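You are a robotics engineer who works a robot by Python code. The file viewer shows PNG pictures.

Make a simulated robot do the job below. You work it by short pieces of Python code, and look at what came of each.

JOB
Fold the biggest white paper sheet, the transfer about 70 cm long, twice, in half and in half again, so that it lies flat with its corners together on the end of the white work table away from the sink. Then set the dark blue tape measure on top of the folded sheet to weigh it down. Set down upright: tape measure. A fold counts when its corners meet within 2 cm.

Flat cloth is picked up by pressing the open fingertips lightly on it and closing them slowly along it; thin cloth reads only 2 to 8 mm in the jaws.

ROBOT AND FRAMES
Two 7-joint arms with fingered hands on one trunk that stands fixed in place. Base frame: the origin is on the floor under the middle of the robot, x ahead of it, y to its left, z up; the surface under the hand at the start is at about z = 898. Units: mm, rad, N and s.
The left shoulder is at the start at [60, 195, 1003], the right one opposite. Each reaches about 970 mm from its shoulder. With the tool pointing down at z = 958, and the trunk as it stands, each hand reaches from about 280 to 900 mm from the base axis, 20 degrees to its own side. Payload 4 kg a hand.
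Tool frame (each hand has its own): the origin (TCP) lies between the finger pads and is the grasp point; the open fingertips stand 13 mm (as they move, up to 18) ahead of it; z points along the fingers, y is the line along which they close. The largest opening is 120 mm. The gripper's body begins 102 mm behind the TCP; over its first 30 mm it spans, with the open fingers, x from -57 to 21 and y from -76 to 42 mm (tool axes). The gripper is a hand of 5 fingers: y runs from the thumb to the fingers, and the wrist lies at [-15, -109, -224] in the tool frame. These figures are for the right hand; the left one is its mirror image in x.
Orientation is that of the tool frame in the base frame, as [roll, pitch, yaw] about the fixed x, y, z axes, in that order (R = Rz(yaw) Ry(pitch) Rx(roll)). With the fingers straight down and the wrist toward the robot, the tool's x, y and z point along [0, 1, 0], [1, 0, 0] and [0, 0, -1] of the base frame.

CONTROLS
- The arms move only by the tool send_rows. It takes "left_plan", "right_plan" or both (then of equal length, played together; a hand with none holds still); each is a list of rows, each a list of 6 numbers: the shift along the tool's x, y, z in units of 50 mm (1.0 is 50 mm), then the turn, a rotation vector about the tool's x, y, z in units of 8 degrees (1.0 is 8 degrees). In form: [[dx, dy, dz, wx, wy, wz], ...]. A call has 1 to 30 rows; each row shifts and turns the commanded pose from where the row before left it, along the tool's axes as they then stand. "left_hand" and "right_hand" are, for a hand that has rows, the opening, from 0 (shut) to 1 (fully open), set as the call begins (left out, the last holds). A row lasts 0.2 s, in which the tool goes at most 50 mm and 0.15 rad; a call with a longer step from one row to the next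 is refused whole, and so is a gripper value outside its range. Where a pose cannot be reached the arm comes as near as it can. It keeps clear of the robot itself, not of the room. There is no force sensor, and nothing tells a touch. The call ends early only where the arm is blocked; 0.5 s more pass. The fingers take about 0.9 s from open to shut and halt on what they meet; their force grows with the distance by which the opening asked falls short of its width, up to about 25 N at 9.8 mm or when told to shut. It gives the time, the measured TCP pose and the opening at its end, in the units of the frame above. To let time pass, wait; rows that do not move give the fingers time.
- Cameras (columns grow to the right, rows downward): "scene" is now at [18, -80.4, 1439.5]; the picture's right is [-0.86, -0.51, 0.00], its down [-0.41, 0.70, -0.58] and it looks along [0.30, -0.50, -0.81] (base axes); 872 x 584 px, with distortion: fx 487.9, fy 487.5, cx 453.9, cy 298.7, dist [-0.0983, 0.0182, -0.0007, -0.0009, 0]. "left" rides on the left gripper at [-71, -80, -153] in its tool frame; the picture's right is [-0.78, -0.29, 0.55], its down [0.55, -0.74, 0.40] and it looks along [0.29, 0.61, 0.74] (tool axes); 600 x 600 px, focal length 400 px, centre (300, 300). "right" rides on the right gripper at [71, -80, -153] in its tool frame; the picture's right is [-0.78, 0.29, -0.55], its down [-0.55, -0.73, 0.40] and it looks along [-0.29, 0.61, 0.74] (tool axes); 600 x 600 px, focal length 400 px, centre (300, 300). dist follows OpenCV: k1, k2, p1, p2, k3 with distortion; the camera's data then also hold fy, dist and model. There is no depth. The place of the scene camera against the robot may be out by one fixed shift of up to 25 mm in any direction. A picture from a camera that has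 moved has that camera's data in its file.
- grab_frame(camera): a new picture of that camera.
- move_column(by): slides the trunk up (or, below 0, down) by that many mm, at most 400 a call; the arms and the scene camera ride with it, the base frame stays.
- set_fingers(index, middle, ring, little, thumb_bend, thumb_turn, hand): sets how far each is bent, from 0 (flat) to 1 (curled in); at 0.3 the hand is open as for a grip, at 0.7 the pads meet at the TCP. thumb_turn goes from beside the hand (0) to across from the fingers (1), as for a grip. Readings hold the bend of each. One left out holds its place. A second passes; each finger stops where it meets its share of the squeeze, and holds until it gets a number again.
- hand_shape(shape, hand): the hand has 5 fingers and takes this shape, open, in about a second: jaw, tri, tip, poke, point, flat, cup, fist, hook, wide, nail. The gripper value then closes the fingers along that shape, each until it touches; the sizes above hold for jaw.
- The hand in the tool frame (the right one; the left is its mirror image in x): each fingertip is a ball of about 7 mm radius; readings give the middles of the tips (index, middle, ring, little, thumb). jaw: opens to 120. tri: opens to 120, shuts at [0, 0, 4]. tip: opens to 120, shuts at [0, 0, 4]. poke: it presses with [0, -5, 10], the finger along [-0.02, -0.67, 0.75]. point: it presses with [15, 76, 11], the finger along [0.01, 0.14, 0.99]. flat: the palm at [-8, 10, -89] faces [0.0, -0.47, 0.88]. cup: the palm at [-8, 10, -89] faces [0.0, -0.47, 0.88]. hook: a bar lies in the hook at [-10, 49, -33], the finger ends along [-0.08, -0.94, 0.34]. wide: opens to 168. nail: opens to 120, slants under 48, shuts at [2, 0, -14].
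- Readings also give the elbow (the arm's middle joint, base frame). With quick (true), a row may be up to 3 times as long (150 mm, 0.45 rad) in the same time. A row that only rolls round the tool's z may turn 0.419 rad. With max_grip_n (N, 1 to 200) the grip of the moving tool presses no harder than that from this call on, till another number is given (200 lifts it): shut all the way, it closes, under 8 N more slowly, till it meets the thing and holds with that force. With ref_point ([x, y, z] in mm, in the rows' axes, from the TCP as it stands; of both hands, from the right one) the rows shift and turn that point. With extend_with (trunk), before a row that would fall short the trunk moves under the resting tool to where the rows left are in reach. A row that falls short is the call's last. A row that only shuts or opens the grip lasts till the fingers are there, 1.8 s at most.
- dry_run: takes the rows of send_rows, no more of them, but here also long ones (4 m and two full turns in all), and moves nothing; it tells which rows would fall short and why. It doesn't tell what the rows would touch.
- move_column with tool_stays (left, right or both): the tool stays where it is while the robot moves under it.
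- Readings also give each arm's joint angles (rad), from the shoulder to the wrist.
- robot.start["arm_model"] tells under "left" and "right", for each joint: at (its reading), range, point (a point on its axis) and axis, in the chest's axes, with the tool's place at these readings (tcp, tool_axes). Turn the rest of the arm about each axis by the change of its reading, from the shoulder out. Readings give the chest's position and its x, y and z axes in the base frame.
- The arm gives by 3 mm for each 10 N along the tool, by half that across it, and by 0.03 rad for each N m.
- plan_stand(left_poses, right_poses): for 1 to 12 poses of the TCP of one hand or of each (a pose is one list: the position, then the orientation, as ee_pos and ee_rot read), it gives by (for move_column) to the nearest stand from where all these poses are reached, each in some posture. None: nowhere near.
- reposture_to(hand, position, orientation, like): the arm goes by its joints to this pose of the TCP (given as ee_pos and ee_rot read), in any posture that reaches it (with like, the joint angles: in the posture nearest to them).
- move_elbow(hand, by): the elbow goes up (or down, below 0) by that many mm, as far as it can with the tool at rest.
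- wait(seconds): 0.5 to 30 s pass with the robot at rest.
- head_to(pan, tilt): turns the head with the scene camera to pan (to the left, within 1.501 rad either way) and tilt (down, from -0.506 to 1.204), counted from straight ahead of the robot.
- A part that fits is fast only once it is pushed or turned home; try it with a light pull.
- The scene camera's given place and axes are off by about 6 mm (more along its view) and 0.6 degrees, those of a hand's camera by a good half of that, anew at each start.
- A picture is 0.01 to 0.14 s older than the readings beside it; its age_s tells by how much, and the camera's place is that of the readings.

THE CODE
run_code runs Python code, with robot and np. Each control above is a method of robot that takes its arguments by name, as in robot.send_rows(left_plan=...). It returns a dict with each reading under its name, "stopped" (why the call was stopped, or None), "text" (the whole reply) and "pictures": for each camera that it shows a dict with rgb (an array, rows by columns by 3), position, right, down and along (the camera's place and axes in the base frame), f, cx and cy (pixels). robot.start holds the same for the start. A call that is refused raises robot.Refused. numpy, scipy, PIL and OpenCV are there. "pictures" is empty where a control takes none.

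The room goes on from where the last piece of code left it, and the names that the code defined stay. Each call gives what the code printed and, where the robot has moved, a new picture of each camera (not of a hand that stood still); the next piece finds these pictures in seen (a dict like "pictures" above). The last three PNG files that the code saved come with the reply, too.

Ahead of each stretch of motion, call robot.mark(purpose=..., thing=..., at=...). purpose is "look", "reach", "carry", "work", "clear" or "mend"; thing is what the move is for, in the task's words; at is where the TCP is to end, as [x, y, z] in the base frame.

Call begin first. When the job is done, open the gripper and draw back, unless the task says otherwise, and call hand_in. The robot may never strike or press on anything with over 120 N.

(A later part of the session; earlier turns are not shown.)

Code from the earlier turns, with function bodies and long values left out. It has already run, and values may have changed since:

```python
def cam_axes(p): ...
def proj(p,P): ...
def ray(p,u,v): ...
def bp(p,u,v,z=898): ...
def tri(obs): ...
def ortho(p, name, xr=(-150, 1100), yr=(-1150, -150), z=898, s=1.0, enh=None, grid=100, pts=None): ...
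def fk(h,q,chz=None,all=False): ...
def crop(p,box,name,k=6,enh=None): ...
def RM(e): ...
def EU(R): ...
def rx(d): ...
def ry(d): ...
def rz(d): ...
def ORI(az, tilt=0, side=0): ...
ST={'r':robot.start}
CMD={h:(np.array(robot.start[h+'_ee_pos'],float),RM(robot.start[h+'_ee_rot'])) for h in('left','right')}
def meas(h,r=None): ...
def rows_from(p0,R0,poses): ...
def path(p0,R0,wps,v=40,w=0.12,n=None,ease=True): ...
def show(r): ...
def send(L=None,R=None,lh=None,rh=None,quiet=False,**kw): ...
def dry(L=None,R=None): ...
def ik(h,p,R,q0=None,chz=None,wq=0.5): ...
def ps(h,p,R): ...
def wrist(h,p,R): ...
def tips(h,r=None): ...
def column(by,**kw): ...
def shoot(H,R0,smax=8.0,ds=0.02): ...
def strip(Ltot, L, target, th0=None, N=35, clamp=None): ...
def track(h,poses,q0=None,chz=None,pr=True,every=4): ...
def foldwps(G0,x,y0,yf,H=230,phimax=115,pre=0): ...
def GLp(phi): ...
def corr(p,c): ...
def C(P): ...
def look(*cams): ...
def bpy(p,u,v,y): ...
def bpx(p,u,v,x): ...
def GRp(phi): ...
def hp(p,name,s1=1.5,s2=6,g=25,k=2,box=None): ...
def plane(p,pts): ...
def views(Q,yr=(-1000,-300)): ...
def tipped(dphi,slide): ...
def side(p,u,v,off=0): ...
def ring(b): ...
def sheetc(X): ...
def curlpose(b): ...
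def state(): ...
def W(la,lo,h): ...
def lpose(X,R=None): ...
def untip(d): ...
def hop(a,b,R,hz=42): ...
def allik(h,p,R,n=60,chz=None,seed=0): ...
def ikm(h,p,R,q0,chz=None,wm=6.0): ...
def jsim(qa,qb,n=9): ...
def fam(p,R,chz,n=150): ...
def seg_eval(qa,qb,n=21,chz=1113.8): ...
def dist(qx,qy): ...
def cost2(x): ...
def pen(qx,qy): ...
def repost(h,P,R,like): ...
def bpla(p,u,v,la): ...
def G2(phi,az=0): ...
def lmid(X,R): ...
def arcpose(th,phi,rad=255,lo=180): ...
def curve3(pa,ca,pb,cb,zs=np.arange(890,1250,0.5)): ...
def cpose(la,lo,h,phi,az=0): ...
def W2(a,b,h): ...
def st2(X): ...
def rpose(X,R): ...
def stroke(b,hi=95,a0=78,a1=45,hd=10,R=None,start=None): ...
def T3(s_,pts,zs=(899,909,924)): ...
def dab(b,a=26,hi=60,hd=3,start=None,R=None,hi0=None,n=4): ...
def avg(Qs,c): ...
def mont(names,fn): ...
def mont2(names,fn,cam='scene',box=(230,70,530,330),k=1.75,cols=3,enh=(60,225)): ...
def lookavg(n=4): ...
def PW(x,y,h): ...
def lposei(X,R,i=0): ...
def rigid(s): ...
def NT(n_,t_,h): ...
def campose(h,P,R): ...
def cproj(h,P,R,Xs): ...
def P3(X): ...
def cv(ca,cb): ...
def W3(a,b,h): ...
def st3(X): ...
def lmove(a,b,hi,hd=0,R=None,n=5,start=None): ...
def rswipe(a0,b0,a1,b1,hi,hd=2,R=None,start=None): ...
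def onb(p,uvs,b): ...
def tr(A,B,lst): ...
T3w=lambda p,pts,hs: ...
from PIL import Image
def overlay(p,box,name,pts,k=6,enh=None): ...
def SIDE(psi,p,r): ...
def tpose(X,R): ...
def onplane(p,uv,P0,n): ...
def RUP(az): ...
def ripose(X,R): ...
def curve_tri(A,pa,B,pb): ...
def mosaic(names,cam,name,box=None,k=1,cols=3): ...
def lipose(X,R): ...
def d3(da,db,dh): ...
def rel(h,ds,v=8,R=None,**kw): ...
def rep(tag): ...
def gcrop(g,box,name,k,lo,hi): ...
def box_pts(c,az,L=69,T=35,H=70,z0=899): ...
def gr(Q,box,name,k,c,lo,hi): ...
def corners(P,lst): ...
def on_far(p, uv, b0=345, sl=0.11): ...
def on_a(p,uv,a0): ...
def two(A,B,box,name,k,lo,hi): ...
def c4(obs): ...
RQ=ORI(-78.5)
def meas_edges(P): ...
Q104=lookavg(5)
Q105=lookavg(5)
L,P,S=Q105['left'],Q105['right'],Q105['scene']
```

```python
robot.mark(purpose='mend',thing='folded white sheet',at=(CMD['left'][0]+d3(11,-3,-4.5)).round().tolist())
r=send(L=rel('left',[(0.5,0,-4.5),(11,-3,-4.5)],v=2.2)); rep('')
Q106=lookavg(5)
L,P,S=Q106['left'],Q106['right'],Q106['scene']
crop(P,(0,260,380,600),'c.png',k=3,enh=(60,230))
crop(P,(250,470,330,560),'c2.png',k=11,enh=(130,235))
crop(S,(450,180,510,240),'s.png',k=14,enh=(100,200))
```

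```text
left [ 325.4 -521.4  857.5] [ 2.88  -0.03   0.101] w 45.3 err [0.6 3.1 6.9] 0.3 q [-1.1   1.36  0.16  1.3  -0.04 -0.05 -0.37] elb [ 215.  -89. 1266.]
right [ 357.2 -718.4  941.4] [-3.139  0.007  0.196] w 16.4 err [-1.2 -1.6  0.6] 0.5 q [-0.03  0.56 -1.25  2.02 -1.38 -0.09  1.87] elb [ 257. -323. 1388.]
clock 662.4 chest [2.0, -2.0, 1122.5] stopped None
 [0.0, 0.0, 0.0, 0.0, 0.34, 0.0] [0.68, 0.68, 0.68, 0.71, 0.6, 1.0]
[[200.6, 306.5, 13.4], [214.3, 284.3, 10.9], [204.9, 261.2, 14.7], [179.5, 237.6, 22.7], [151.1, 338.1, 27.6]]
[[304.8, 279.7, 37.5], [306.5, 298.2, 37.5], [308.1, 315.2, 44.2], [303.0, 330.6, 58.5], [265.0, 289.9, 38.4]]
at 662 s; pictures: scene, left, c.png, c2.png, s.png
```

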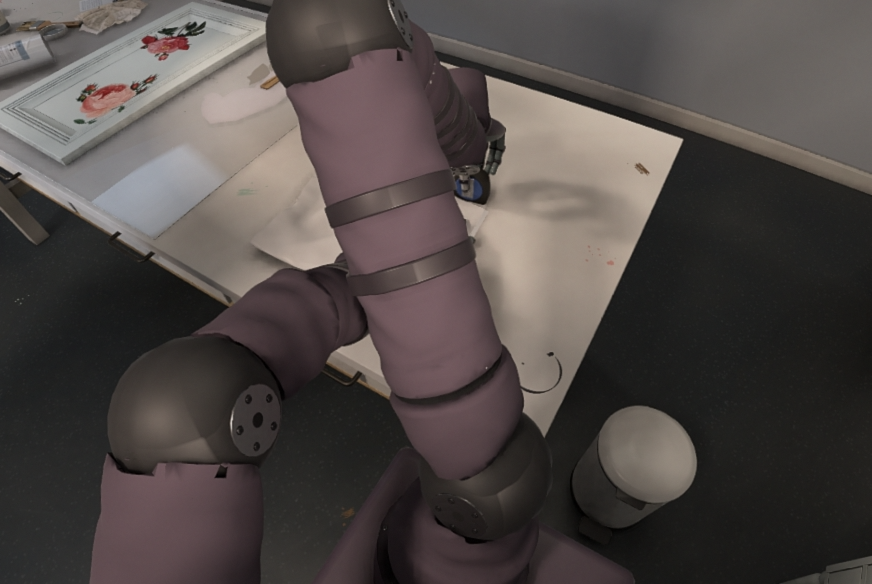

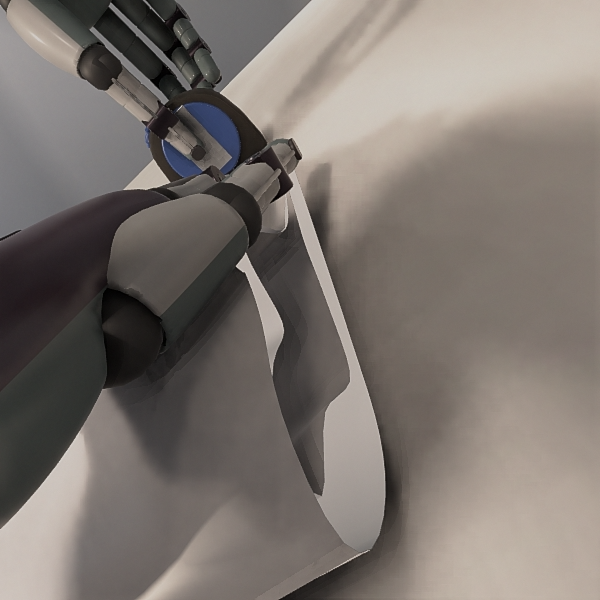

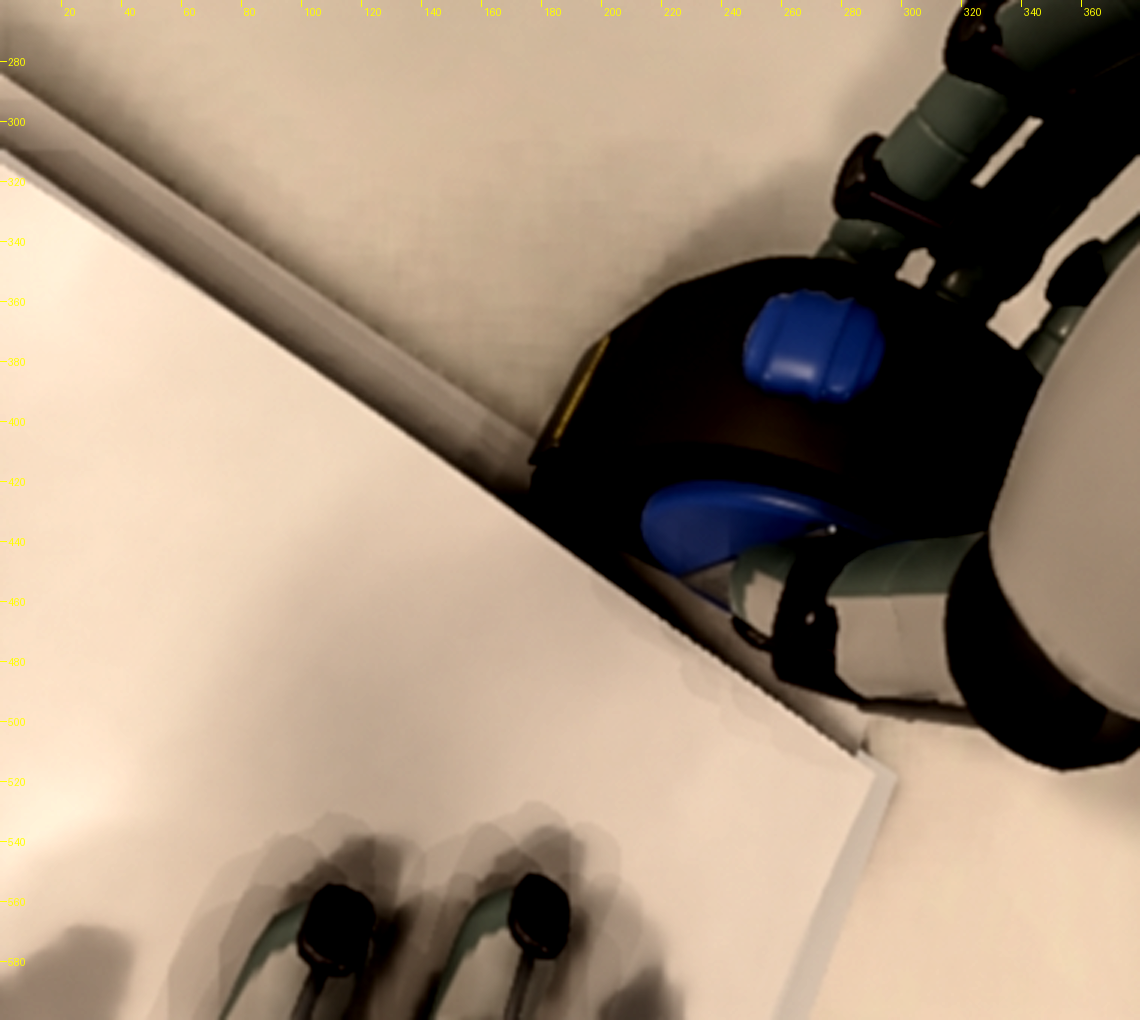

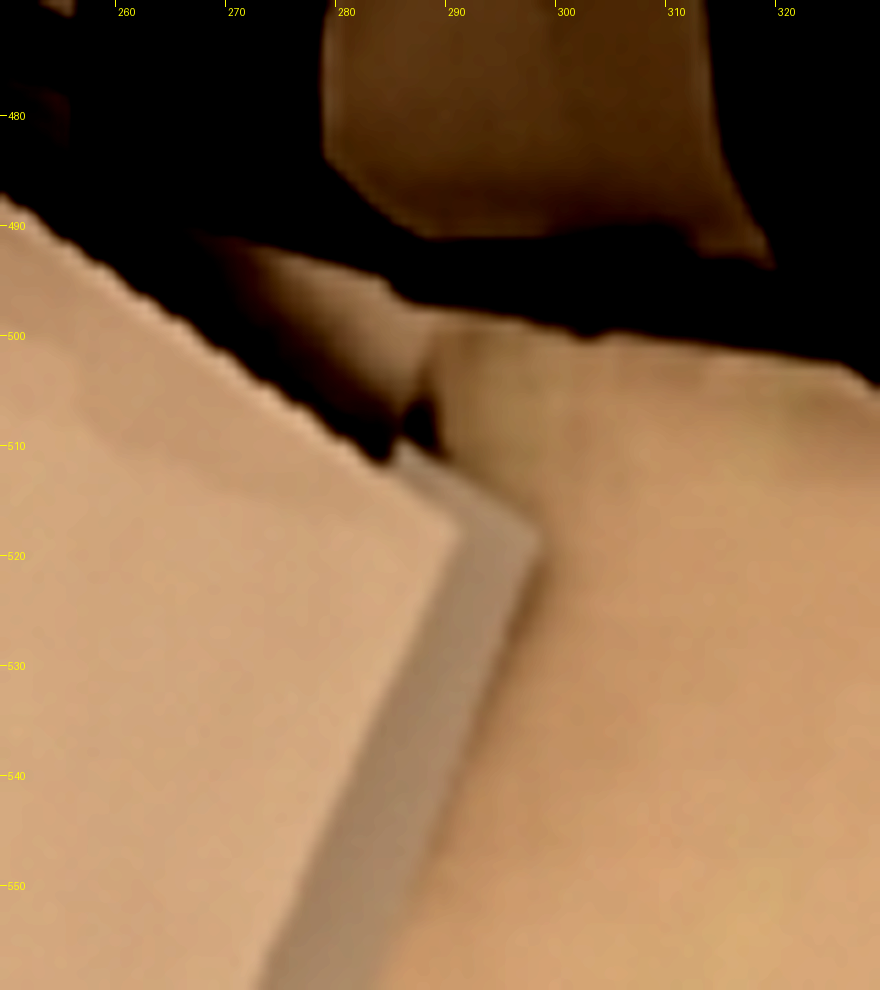

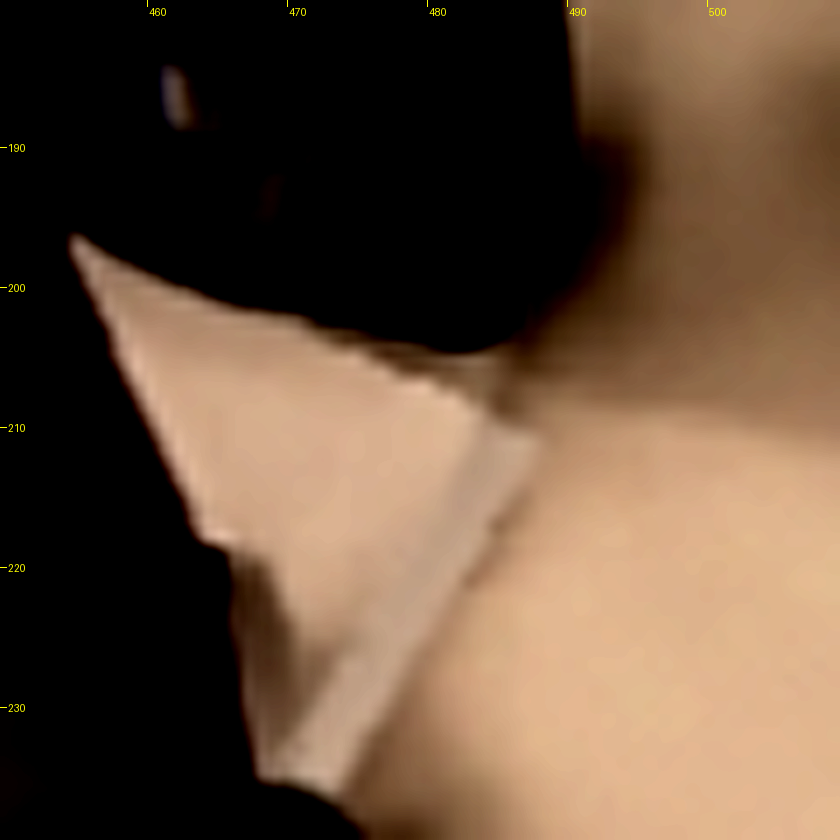

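```python
robot.mark(purpose='mend',thing='folded white sheet',at=(CMD['right'][0]+d3(15,6,0)).round().tolist())
r=send(R=rel('right',[(1,0,9),(13,5,11),(15,6,0.5)],v=4)); rep('')
Q107=lookavg(5)
L,P,S=Q107['left'],Q107['right'],Q107['scene']
crop(P,(0,260,380,600),'c.png',k=3,enh=(60,230))
crop(P,(225,470,320,575),'c2.png',k=10,enh=(130,235))
crop(S,(450,180,510,240),'s.png',k=14,enh=(100,200))
```

```text
left [ 325.9 -521.7  857.2] [ 2.88  -0.03   0.101] w 45.3 err [1.1 2.8 6.6] 0.3 q [-1.1   1.36  0.16  1.3  -0.04 -0.05 -0.37] elb [ 215.  -89. 1266.]
right [ 354.4 -733.8  943.3] [-3.138  0.004  0.197] w 16.6 err [-0.7 -1.2  2. ] 0.4 q [ 0.08  0.49 -1.15  1.98 -1.56 -0.05  1.98] elb [ 237. -342. 1391.]
clock 665.7 chest [2.2, -2.4, 1122.1] stopped None
 [0.0, 0.0, 0.0, 0.0, 0.34, 0.0] [0.67, 0.68, 0.69, 0.71, 0.6, 1.0]
[[200.9, 306.1, 13.1], [214.6, 283.8, 10.6], [205.3, 260.8, 14.4], [179.9, 237.2, 22.4], [151.4, 337.7, 27.3]]
[[320.6, 286.9, 38.9], [320.1, 303.6, 39.0], [320.0, 321.7, 45.5], [317.7, 336.1, 60.2], [280.1, 294.6, 40.4]]
at 666 s; pictures: scene, right, c.png, c2.png, s.png
```

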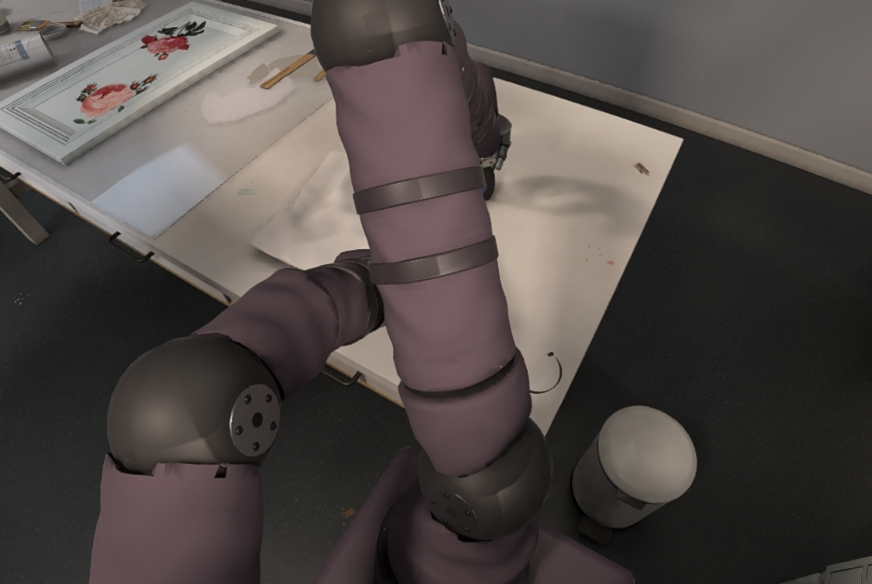

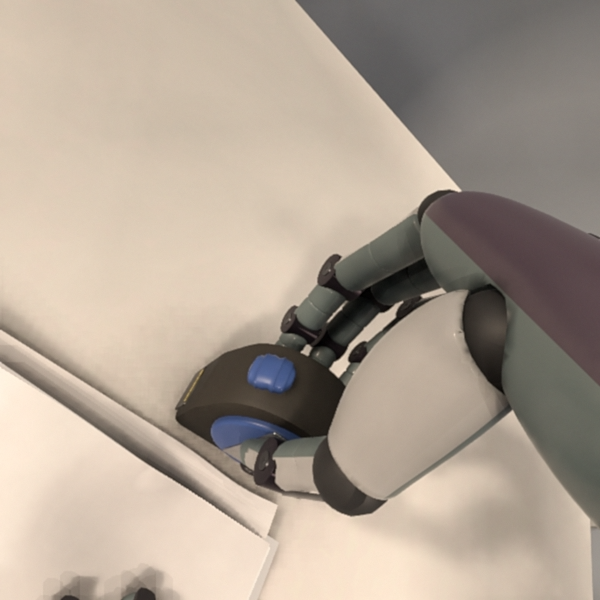

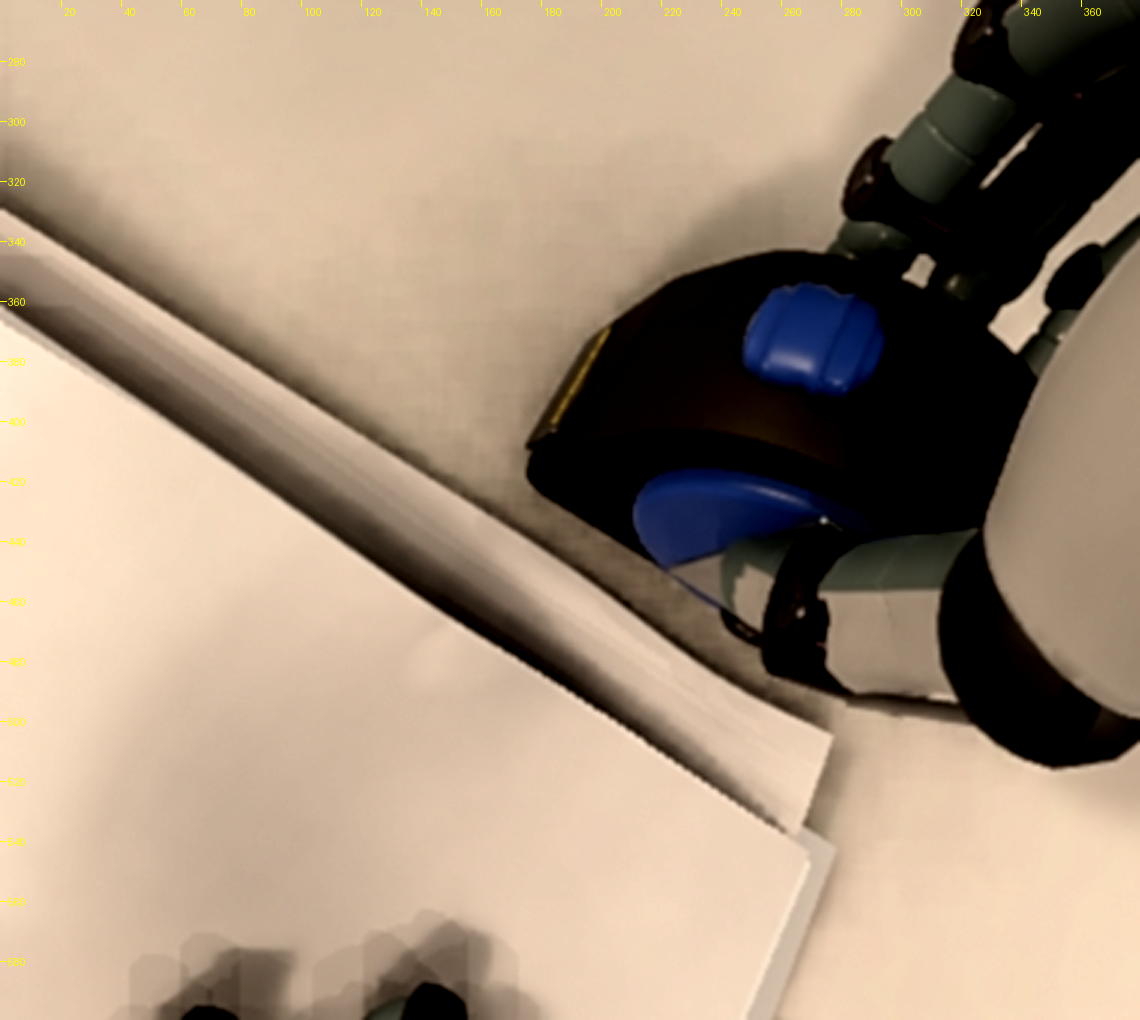

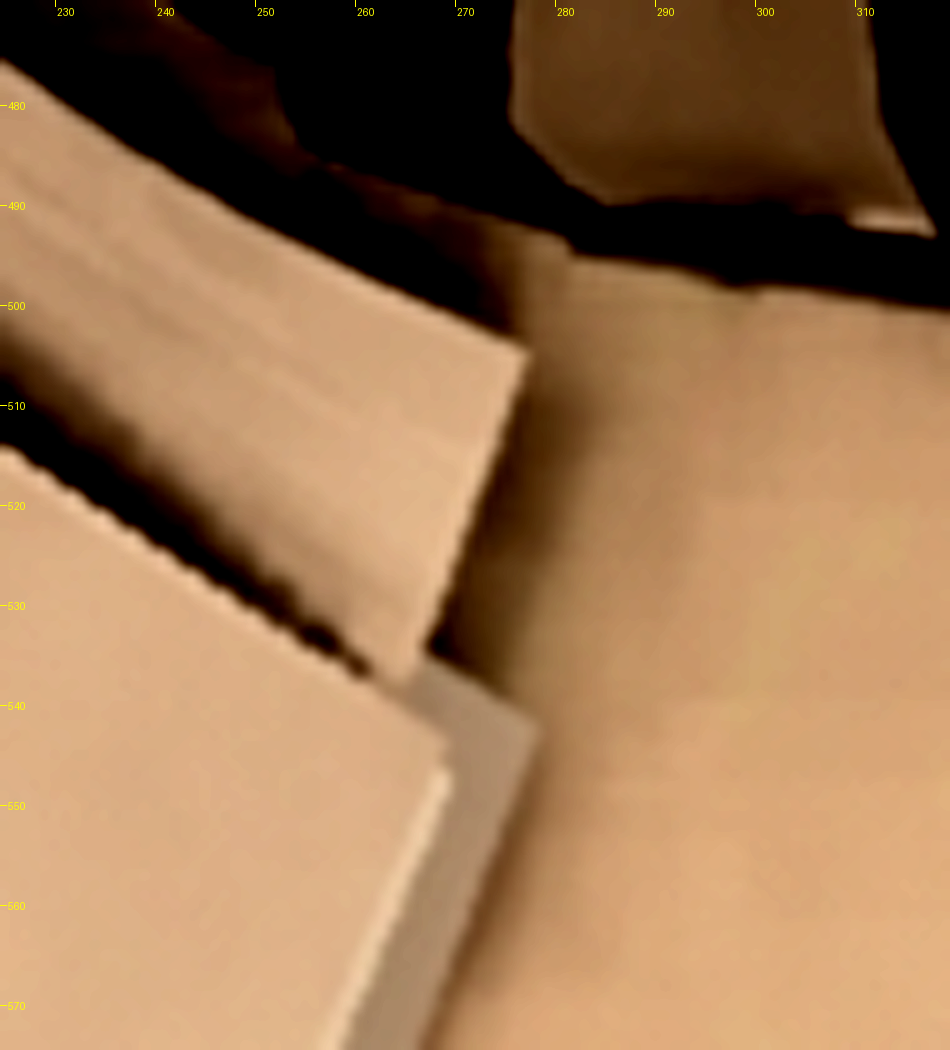

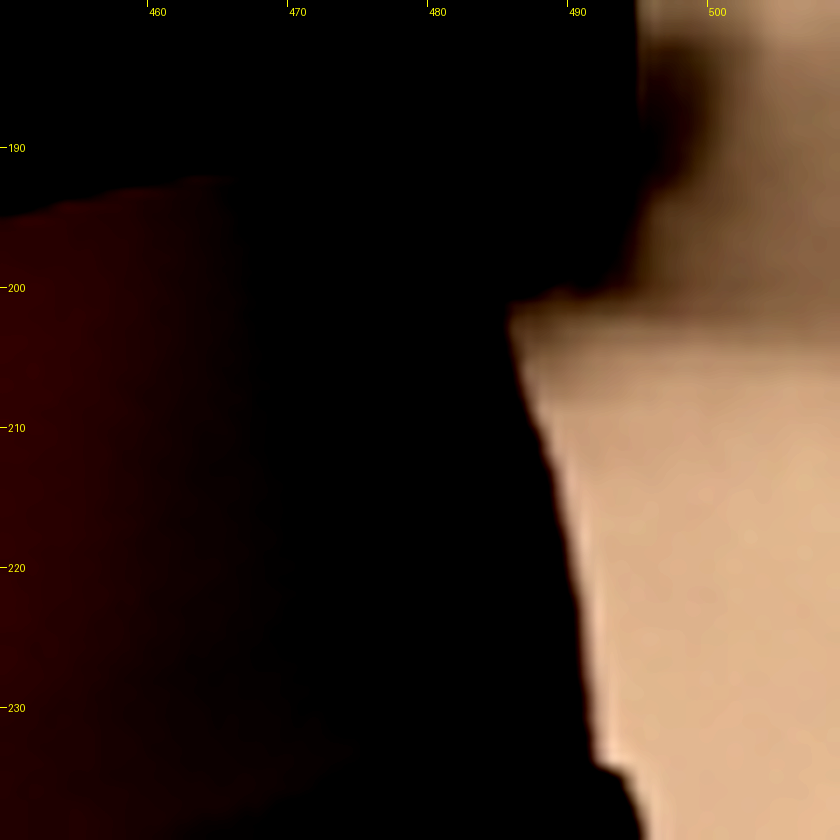

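```python
corners(P,[('B1',(278.5,542),0),('T1',(277.5,504),7),('T2',(270,546),4),('B2',(269,542.5),6)])
T3w(P,[('T1e',(165,430)),('T1e2',(225,476)),('tape0',(176,421)),('tape1',(222,450))],[0,3])
robot.mark(purpose='mend',thing='folded white sheet',at=(CMD['right'][0]+d3(-14,0,2.7)).round().tolist())
r=send(R=rel('right',[(-1,0,2.7),(-14,0,2.7)],v=2.5)); rep('')
Q108=lookavg(5)
L,P,S=Q108['left'],Q108['right'],Q108['scene']
crop(P,(0,260,380,600),'c.png',k=3,enh=(60,230))
crop(P,(235,470,330,575),'c2.png',k=10,enh=(130,235))
Image.fromarray(L['rgb']).save('l.png')
```

```text
{'B1': [258.3, 336.0, 0.0], 'T1': [271.5, 325.2, 7.0], 'T2': [254.6, 330.0, 4.0], 'B2': [255.4, 327.8, 6.0]}
{'B1-T1': 18.4, 'B1-T2': 8.1, 'B1-B2': 10.6, 'T1-T2': 17.8, 'T1-B2': 16.3, 'T2-B2': 3.1}
T1e [[278.0, 261.0, 0.0], [278.0, 260.0, 3.0]]
T1e2 [[273.0, 297.0, 0.0], [272.0, 296.0, 3.0]]
tape0 [[284.0, 263.0, 0.0], [283.0, 262.0, 3.0]]
tape1 [[283.0, 290.0, 0.0], [282.0, 289.0, 3.0]]
left [ 325.8 -521.8  857.3] [ 2.88  -0.03   0.101] w 45.3 err [1.  2.7 6.7] 0.3 q [-1.1   1.36  0.16  1.3  -0.04 -0.05 -0.37] elb [ 215.  -89. 1266.]
right [ 353.8 -720.1  943.2] [-3.139  0.004  0.201] w 16.6 err [ 1.1 -1.3 -0.8] 0.3 q [-0.03  0.56 -1.27  2.02 -1.38 -0.11  1.87] elb [ 258. -324. 1389.]
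clock 668.1 chest [2.2, -2.4, 1122.1] stopped None
 [0.0, 0.0, 0.0, 0.0, 0.34, 0.0] [0.67, 0.68, 0.69, 0.71, 0.6, 1.0]
[[201.0, 306.2, 13.2], [214.7, 284.0, 10.7], [205.4, 260.9, 14.5], [179.9, 237.3, 22.5], [151.5, 337.8, 27.4]]
[[307.0, 285.0, 38.8], [306.5, 301.8, 38.9], [307.8, 320.3, 45.2], [304.2, 334.2, 60.2], [266.5, 292.9, 40.3]]
at 668 s; pictures: scene, right, c.png, c2.png, l.png
```

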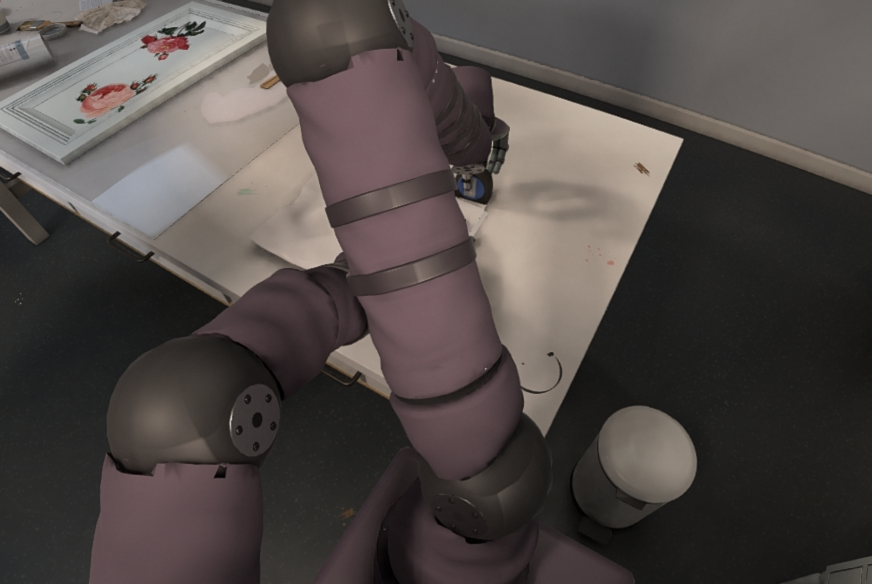

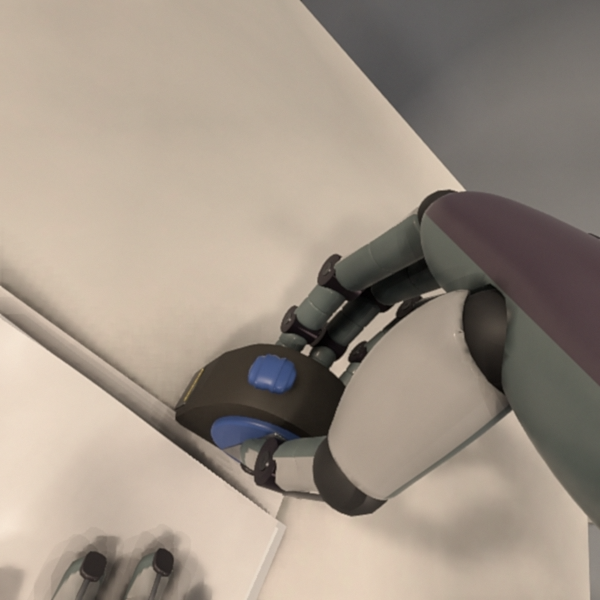

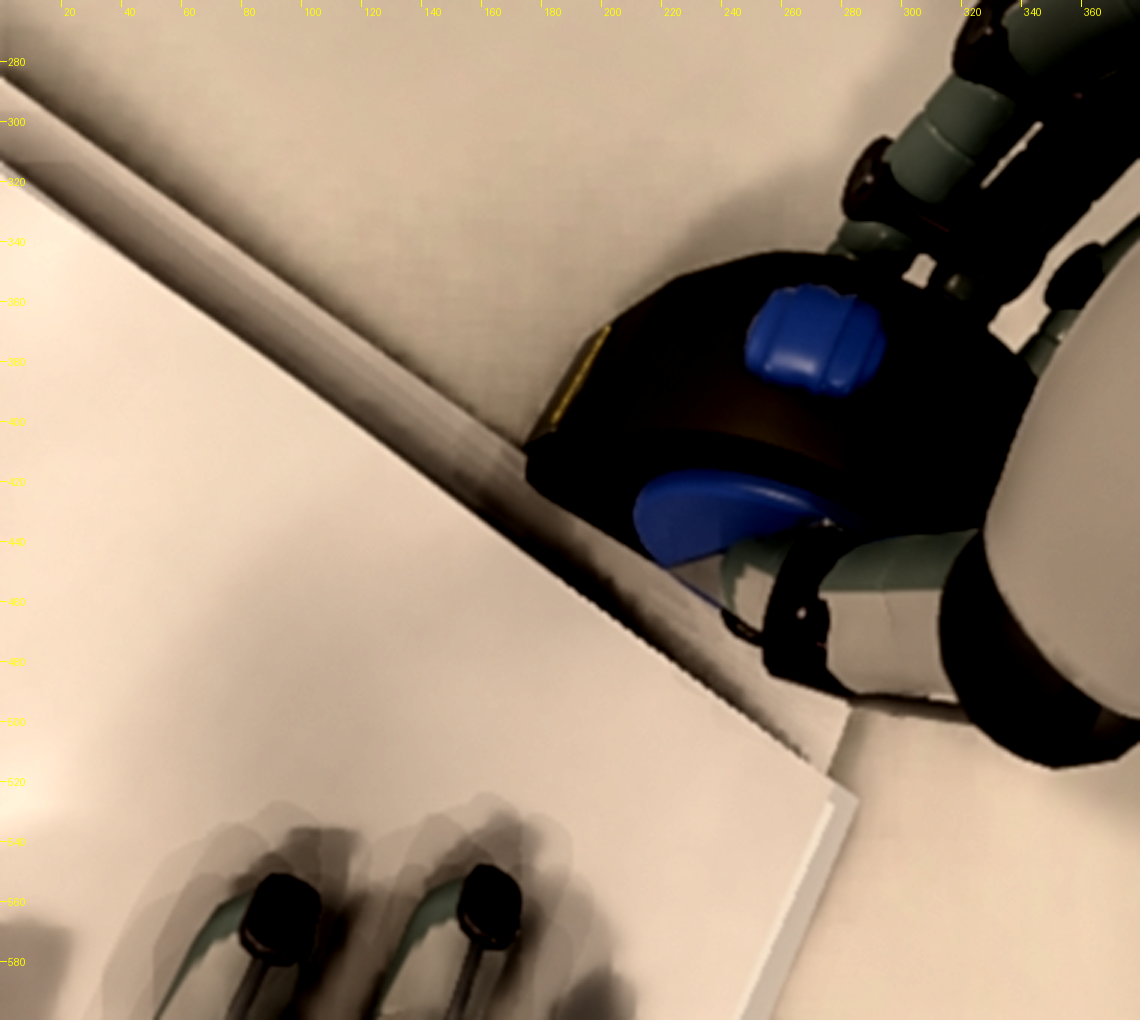

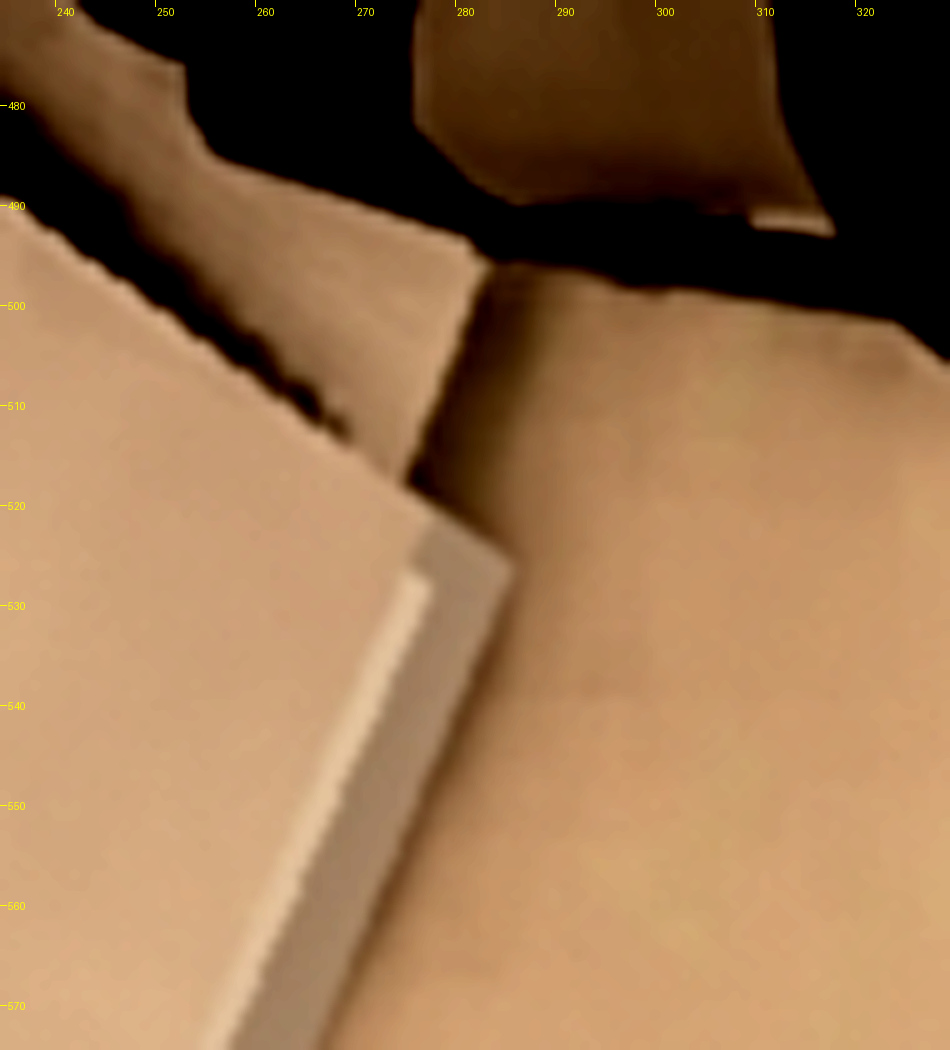

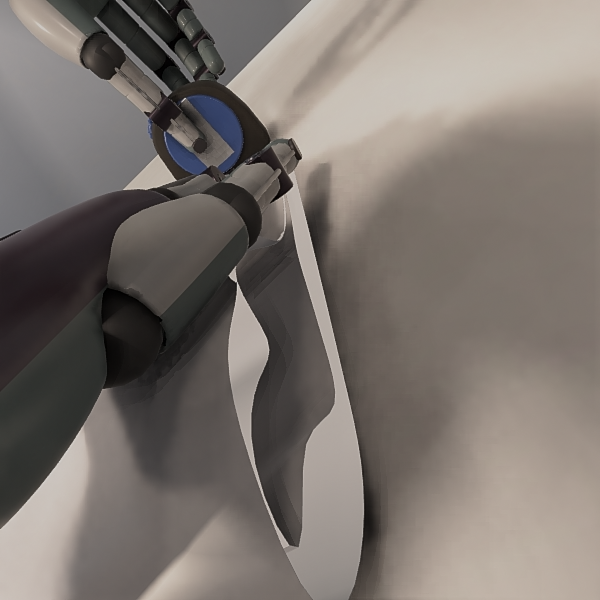

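```python
corners(P,[('B1',(286,526),0),('T2',(277.5,528),4),('B2',(278,521),6)])
T3w(P,[('B1far',(248,598)),('T2far',(238,598)),('T1far',(283,497)),('T1e',(165,404)),('T1e0',(60,327))],[0,4,8])
print('B1 far edge',[st3(bp(L,*uv,z=899)).round().tolist() for uv in [(299,175),(306,210),(318,260),(333,320),(350,400)]])
print('T1 far edge',[st3(bp(L,*uv,z=902)).round().tolist() for uv in [(292,195),(298,225),(312,280),(326,340),(334,400)]])
crop(L,(220,120,380,420),'l.png',k=4,enh=(40,220))
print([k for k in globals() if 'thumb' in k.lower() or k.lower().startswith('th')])
print(ST['r']['left_fingertips'],ST['r']['left_bend'])
```

```text
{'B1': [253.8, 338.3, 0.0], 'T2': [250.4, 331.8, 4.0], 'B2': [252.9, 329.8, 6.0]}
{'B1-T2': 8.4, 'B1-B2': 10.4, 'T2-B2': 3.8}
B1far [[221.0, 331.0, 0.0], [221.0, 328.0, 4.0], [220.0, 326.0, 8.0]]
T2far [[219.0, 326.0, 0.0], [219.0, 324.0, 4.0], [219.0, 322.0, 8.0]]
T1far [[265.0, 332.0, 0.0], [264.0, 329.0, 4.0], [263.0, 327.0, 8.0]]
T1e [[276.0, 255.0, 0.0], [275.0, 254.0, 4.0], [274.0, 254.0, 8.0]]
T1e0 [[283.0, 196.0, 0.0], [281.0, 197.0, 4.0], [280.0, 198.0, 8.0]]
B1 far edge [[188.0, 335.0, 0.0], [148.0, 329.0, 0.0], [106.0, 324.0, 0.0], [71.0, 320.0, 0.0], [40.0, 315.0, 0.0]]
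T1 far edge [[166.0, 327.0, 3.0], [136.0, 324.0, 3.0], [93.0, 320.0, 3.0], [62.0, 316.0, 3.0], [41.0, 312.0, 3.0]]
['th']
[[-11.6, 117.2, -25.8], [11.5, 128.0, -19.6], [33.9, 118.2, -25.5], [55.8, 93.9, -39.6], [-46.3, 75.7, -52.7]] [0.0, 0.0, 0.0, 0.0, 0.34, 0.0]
at 668 s; pictures: l.png
```

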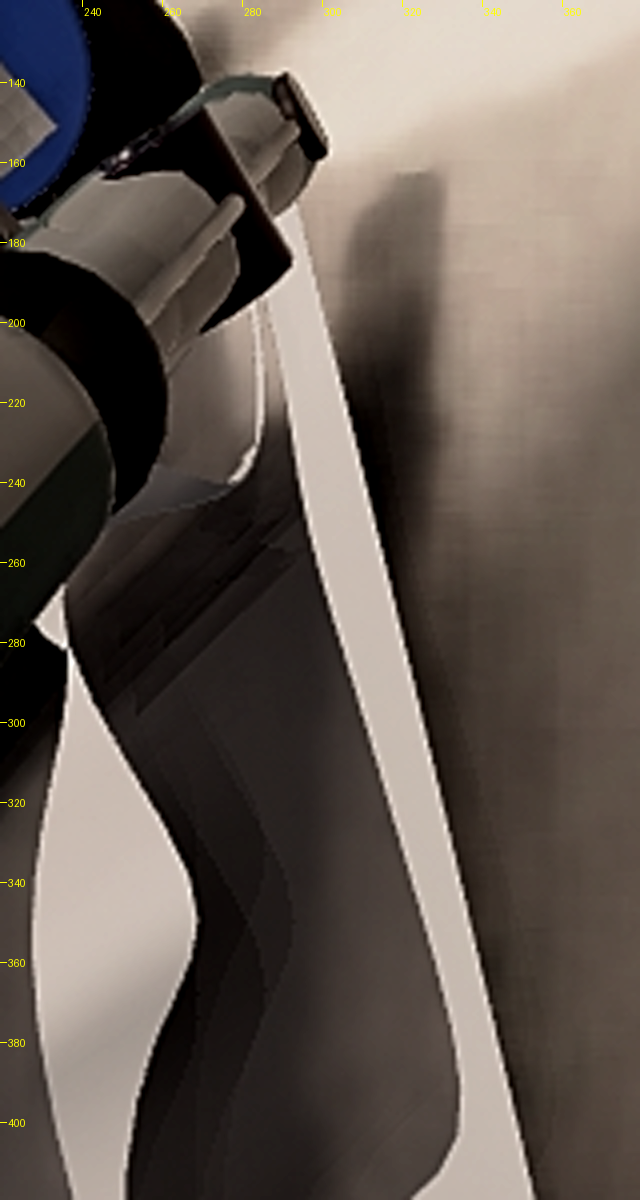

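```python
robot.mark(purpose='mend',thing='folded white sheet',at=(CMD['left'][0]+d3(9,0,0)).round().tolist())
plR=rel('right',[(0,0,-2.4)],n=2)
p0,R0=CMD['left']
plL=[(p0,R0)]*3+rel('left',[(9.5,0,-0.3)],v=2.2)
r=send(L=plL,R=plR); rep('')
Q109=lookavg(5)
L,P,S=Q109['left'],Q109['right'],Q109['scene']
crop(P,(0,260,380,600),'c.png',k=3,enh=(60,230))
crop(P,(235,470,330,575),'c2.png',k=10,enh=(130,235))
crop(S,(450,180,510,240),'s.png',k=14,enh=(100,200))
```

```text
left [ 328.  -530.5  856.3] [ 2.88  -0.03   0.101] w 45.3 err [1.6 3.4 6. ] 0.3 q [-1.11  1.38  0.16  1.25 -0.05 -0.03 -0.36] elb [ 214.  -96. 1260.]
right [ 351.7 -718.4  941.6] [-3.137e+00  2.000e-03  1.970e-01] w 16.6 err [-1.   0.4  0. ] 0.4 q [-0.04  0.57 -1.28  2.02 -1.36 -0.12  1.86] elb [ 259. -322. 1384.]
clock 670.2 chest [2.2, -2.3, 1122.1] stopped None
 [0.0, 0.0, 0.0, 0.0, 0.34, 0.0] [0.67, 0.68, 0.69, 0.71, 0.6, 1.0]
[[210.0, 305.5, 12.2], [223.7, 283.3, 9.7], [214.3, 260.3, 13.5], [188.9, 236.7, 21.5], [160.5, 337.1, 26.4]]
[[305.0, 286.8, 37.2], [304.2, 303.3, 38.4], [304.0, 320.9, 44.5], [302.1, 336.1, 58.5], [264.4, 294.6, 38.7]]
at 670 s; pictures: scene, left, c.png, c2.png, s.png
```

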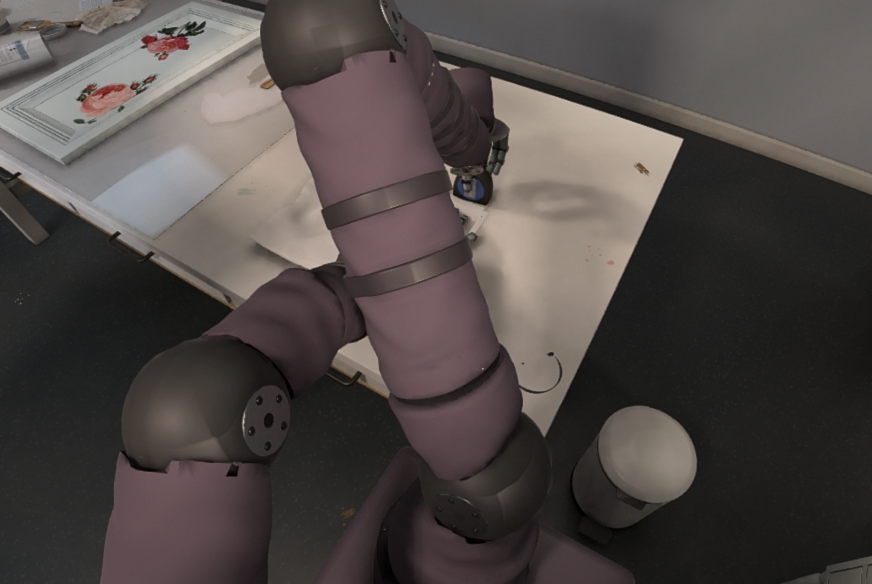

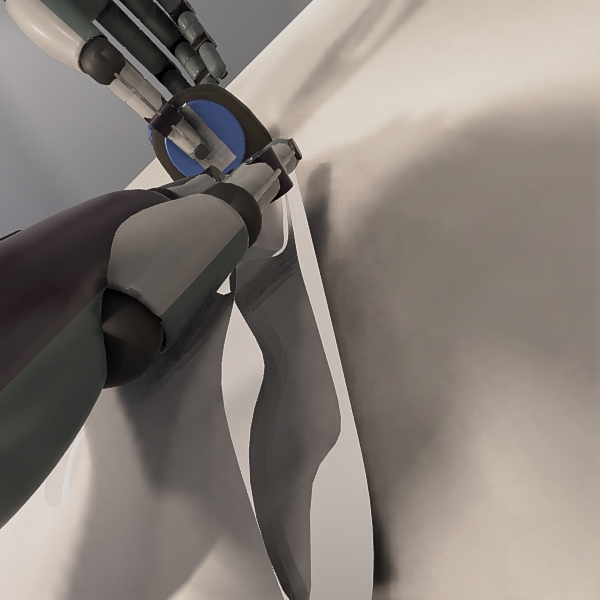

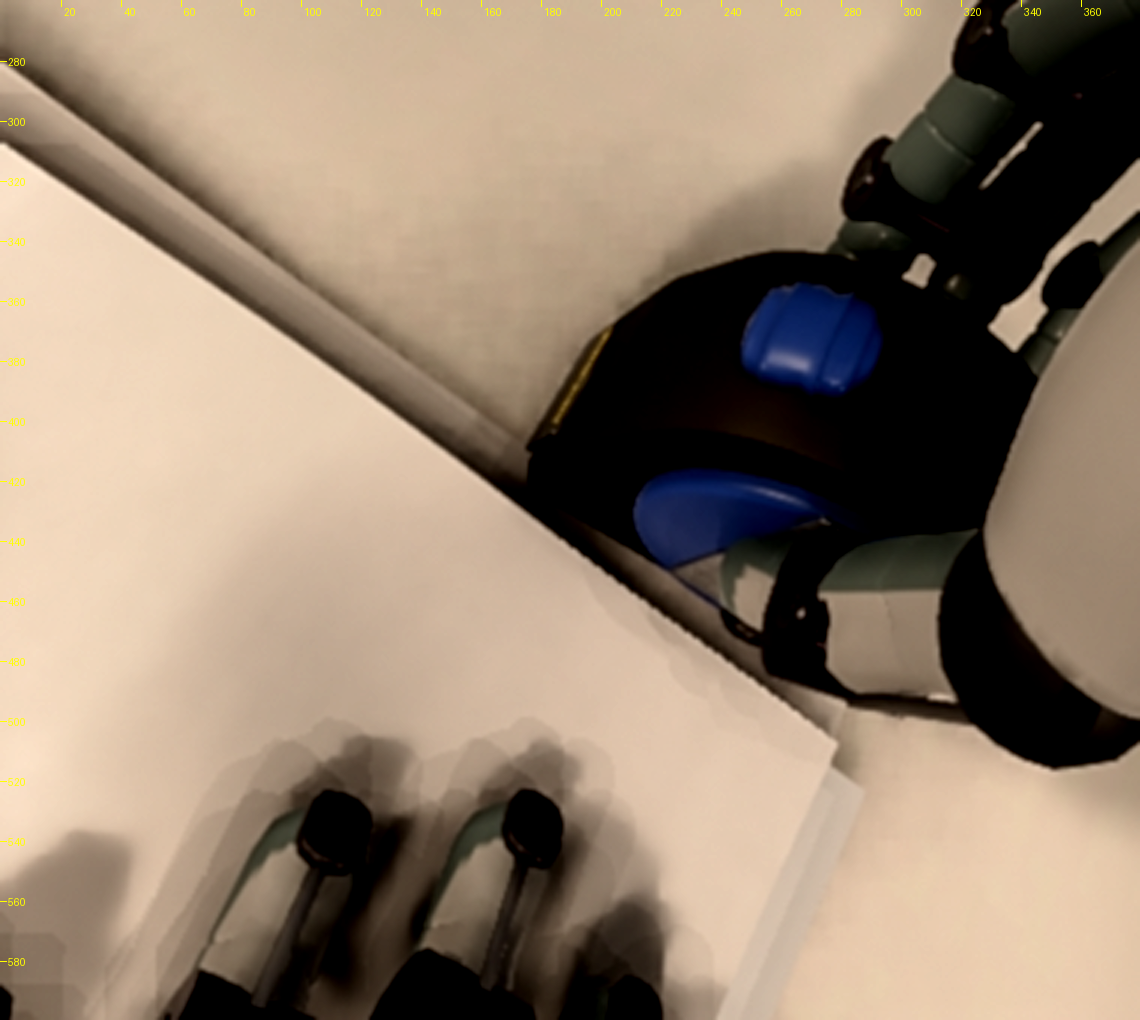

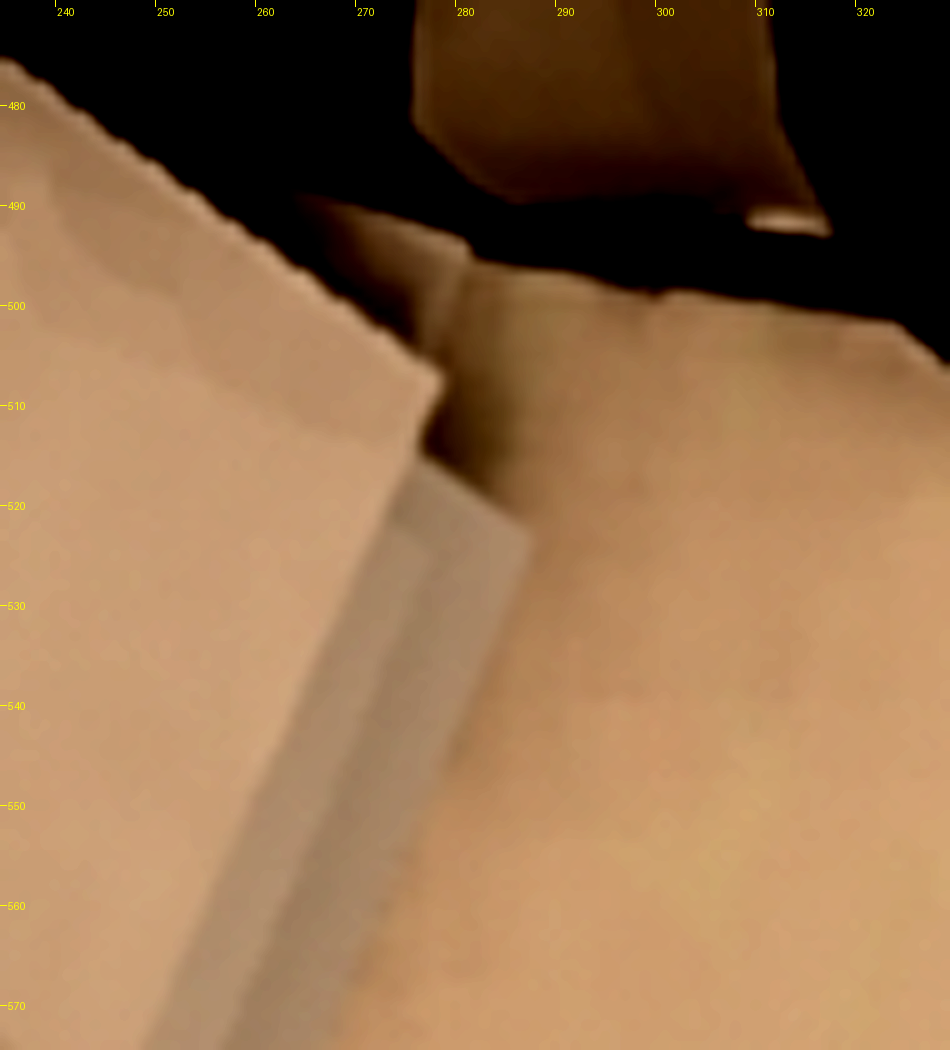

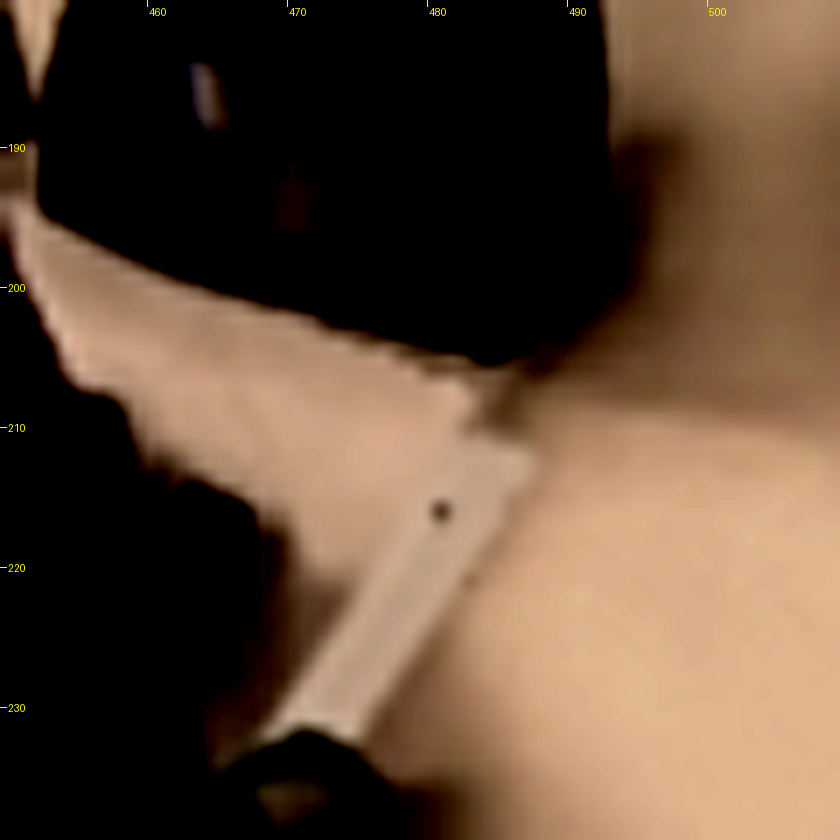

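```python
corners(P,[('B1',(288,522.5),0),('T2',(278,524.5),4),('B2',(279,507),6)])
tgt=tpose(W3(325,200,2.6),RQ)
robot.mark(purpose='mend',thing='dark blue tape measure',at=tgt[0].round().tolist())
p0,R0=CMD['right']
plR=path(p0,R0,[(p0+d3(1,0,12),R0),tpose(W3(308,265,24),RQ),tpose(W3(324,205,16),RQ),tgt],v=12)
plR=plR[:-1]+path(*plR[-2],[tgt],n=2)
t=dry(R=plR); print(len(plR),t[:50])
r=send(R=plR)
Q110=lookavg(2)
r=send(R=[tgt]*2,rh=0.55); rep('')
Q111=lookavg(3)
two(Q110['right'],Q111['right'],(100,250,400,540),'t.png',2,0,255)
```

```text
{'B1': [254.5, 337.5, 0.0], 'T2': [250.8, 330.2, 4.0], 'B2': [257.5, 326.6, 6.0]}
{'B1-T2': 9.1, 'B1-B2': 12.8, 'T2-B2': 7.9}
13 every row is in reach
right fingertips at the last
STOPPED stopped in row 6 (left hand): the arm was blocked (arm near the other arm); the commanded pose is now the measured one
left [ 326.7 -531.4  856.3] [ 2.882 -0.032  0.1  ] w 45.3 err [0.3 2.5 6. ] 0.3 q [-1.11  1.39  0.16  1.25 -0.05 -0.03 -0.36] elb [ 212.  -96. 1262.]
right [ 375.9 -733.2  961.4] [-3.139 -0.004  0.201] w 16.6 err [-77.2   8.   18. ] 0.3 q [ 0.16  0.43 -1.14  1.83 -2.62 -0.16  2.96] elb [ 217. -358. 1398.]
clock 672.2 chest [0.9, -4.1, 1124.9] stopped stopped in row 6 (left hand): the arm was blocked (arm near the other arm); the commanded pose is now the measured one
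Traceback (most recent call last):
  File "code370", line 10, in <module>
    r=send(R=[tgt]*2,rh=0.55); rep('')
  File "code5", line 52, in send
    r=robot.send_rows(**a); ST['r']=r
Refused: row 1 steps farther than a row can; nothing moved
at 672 s; pictures: scene, right
```

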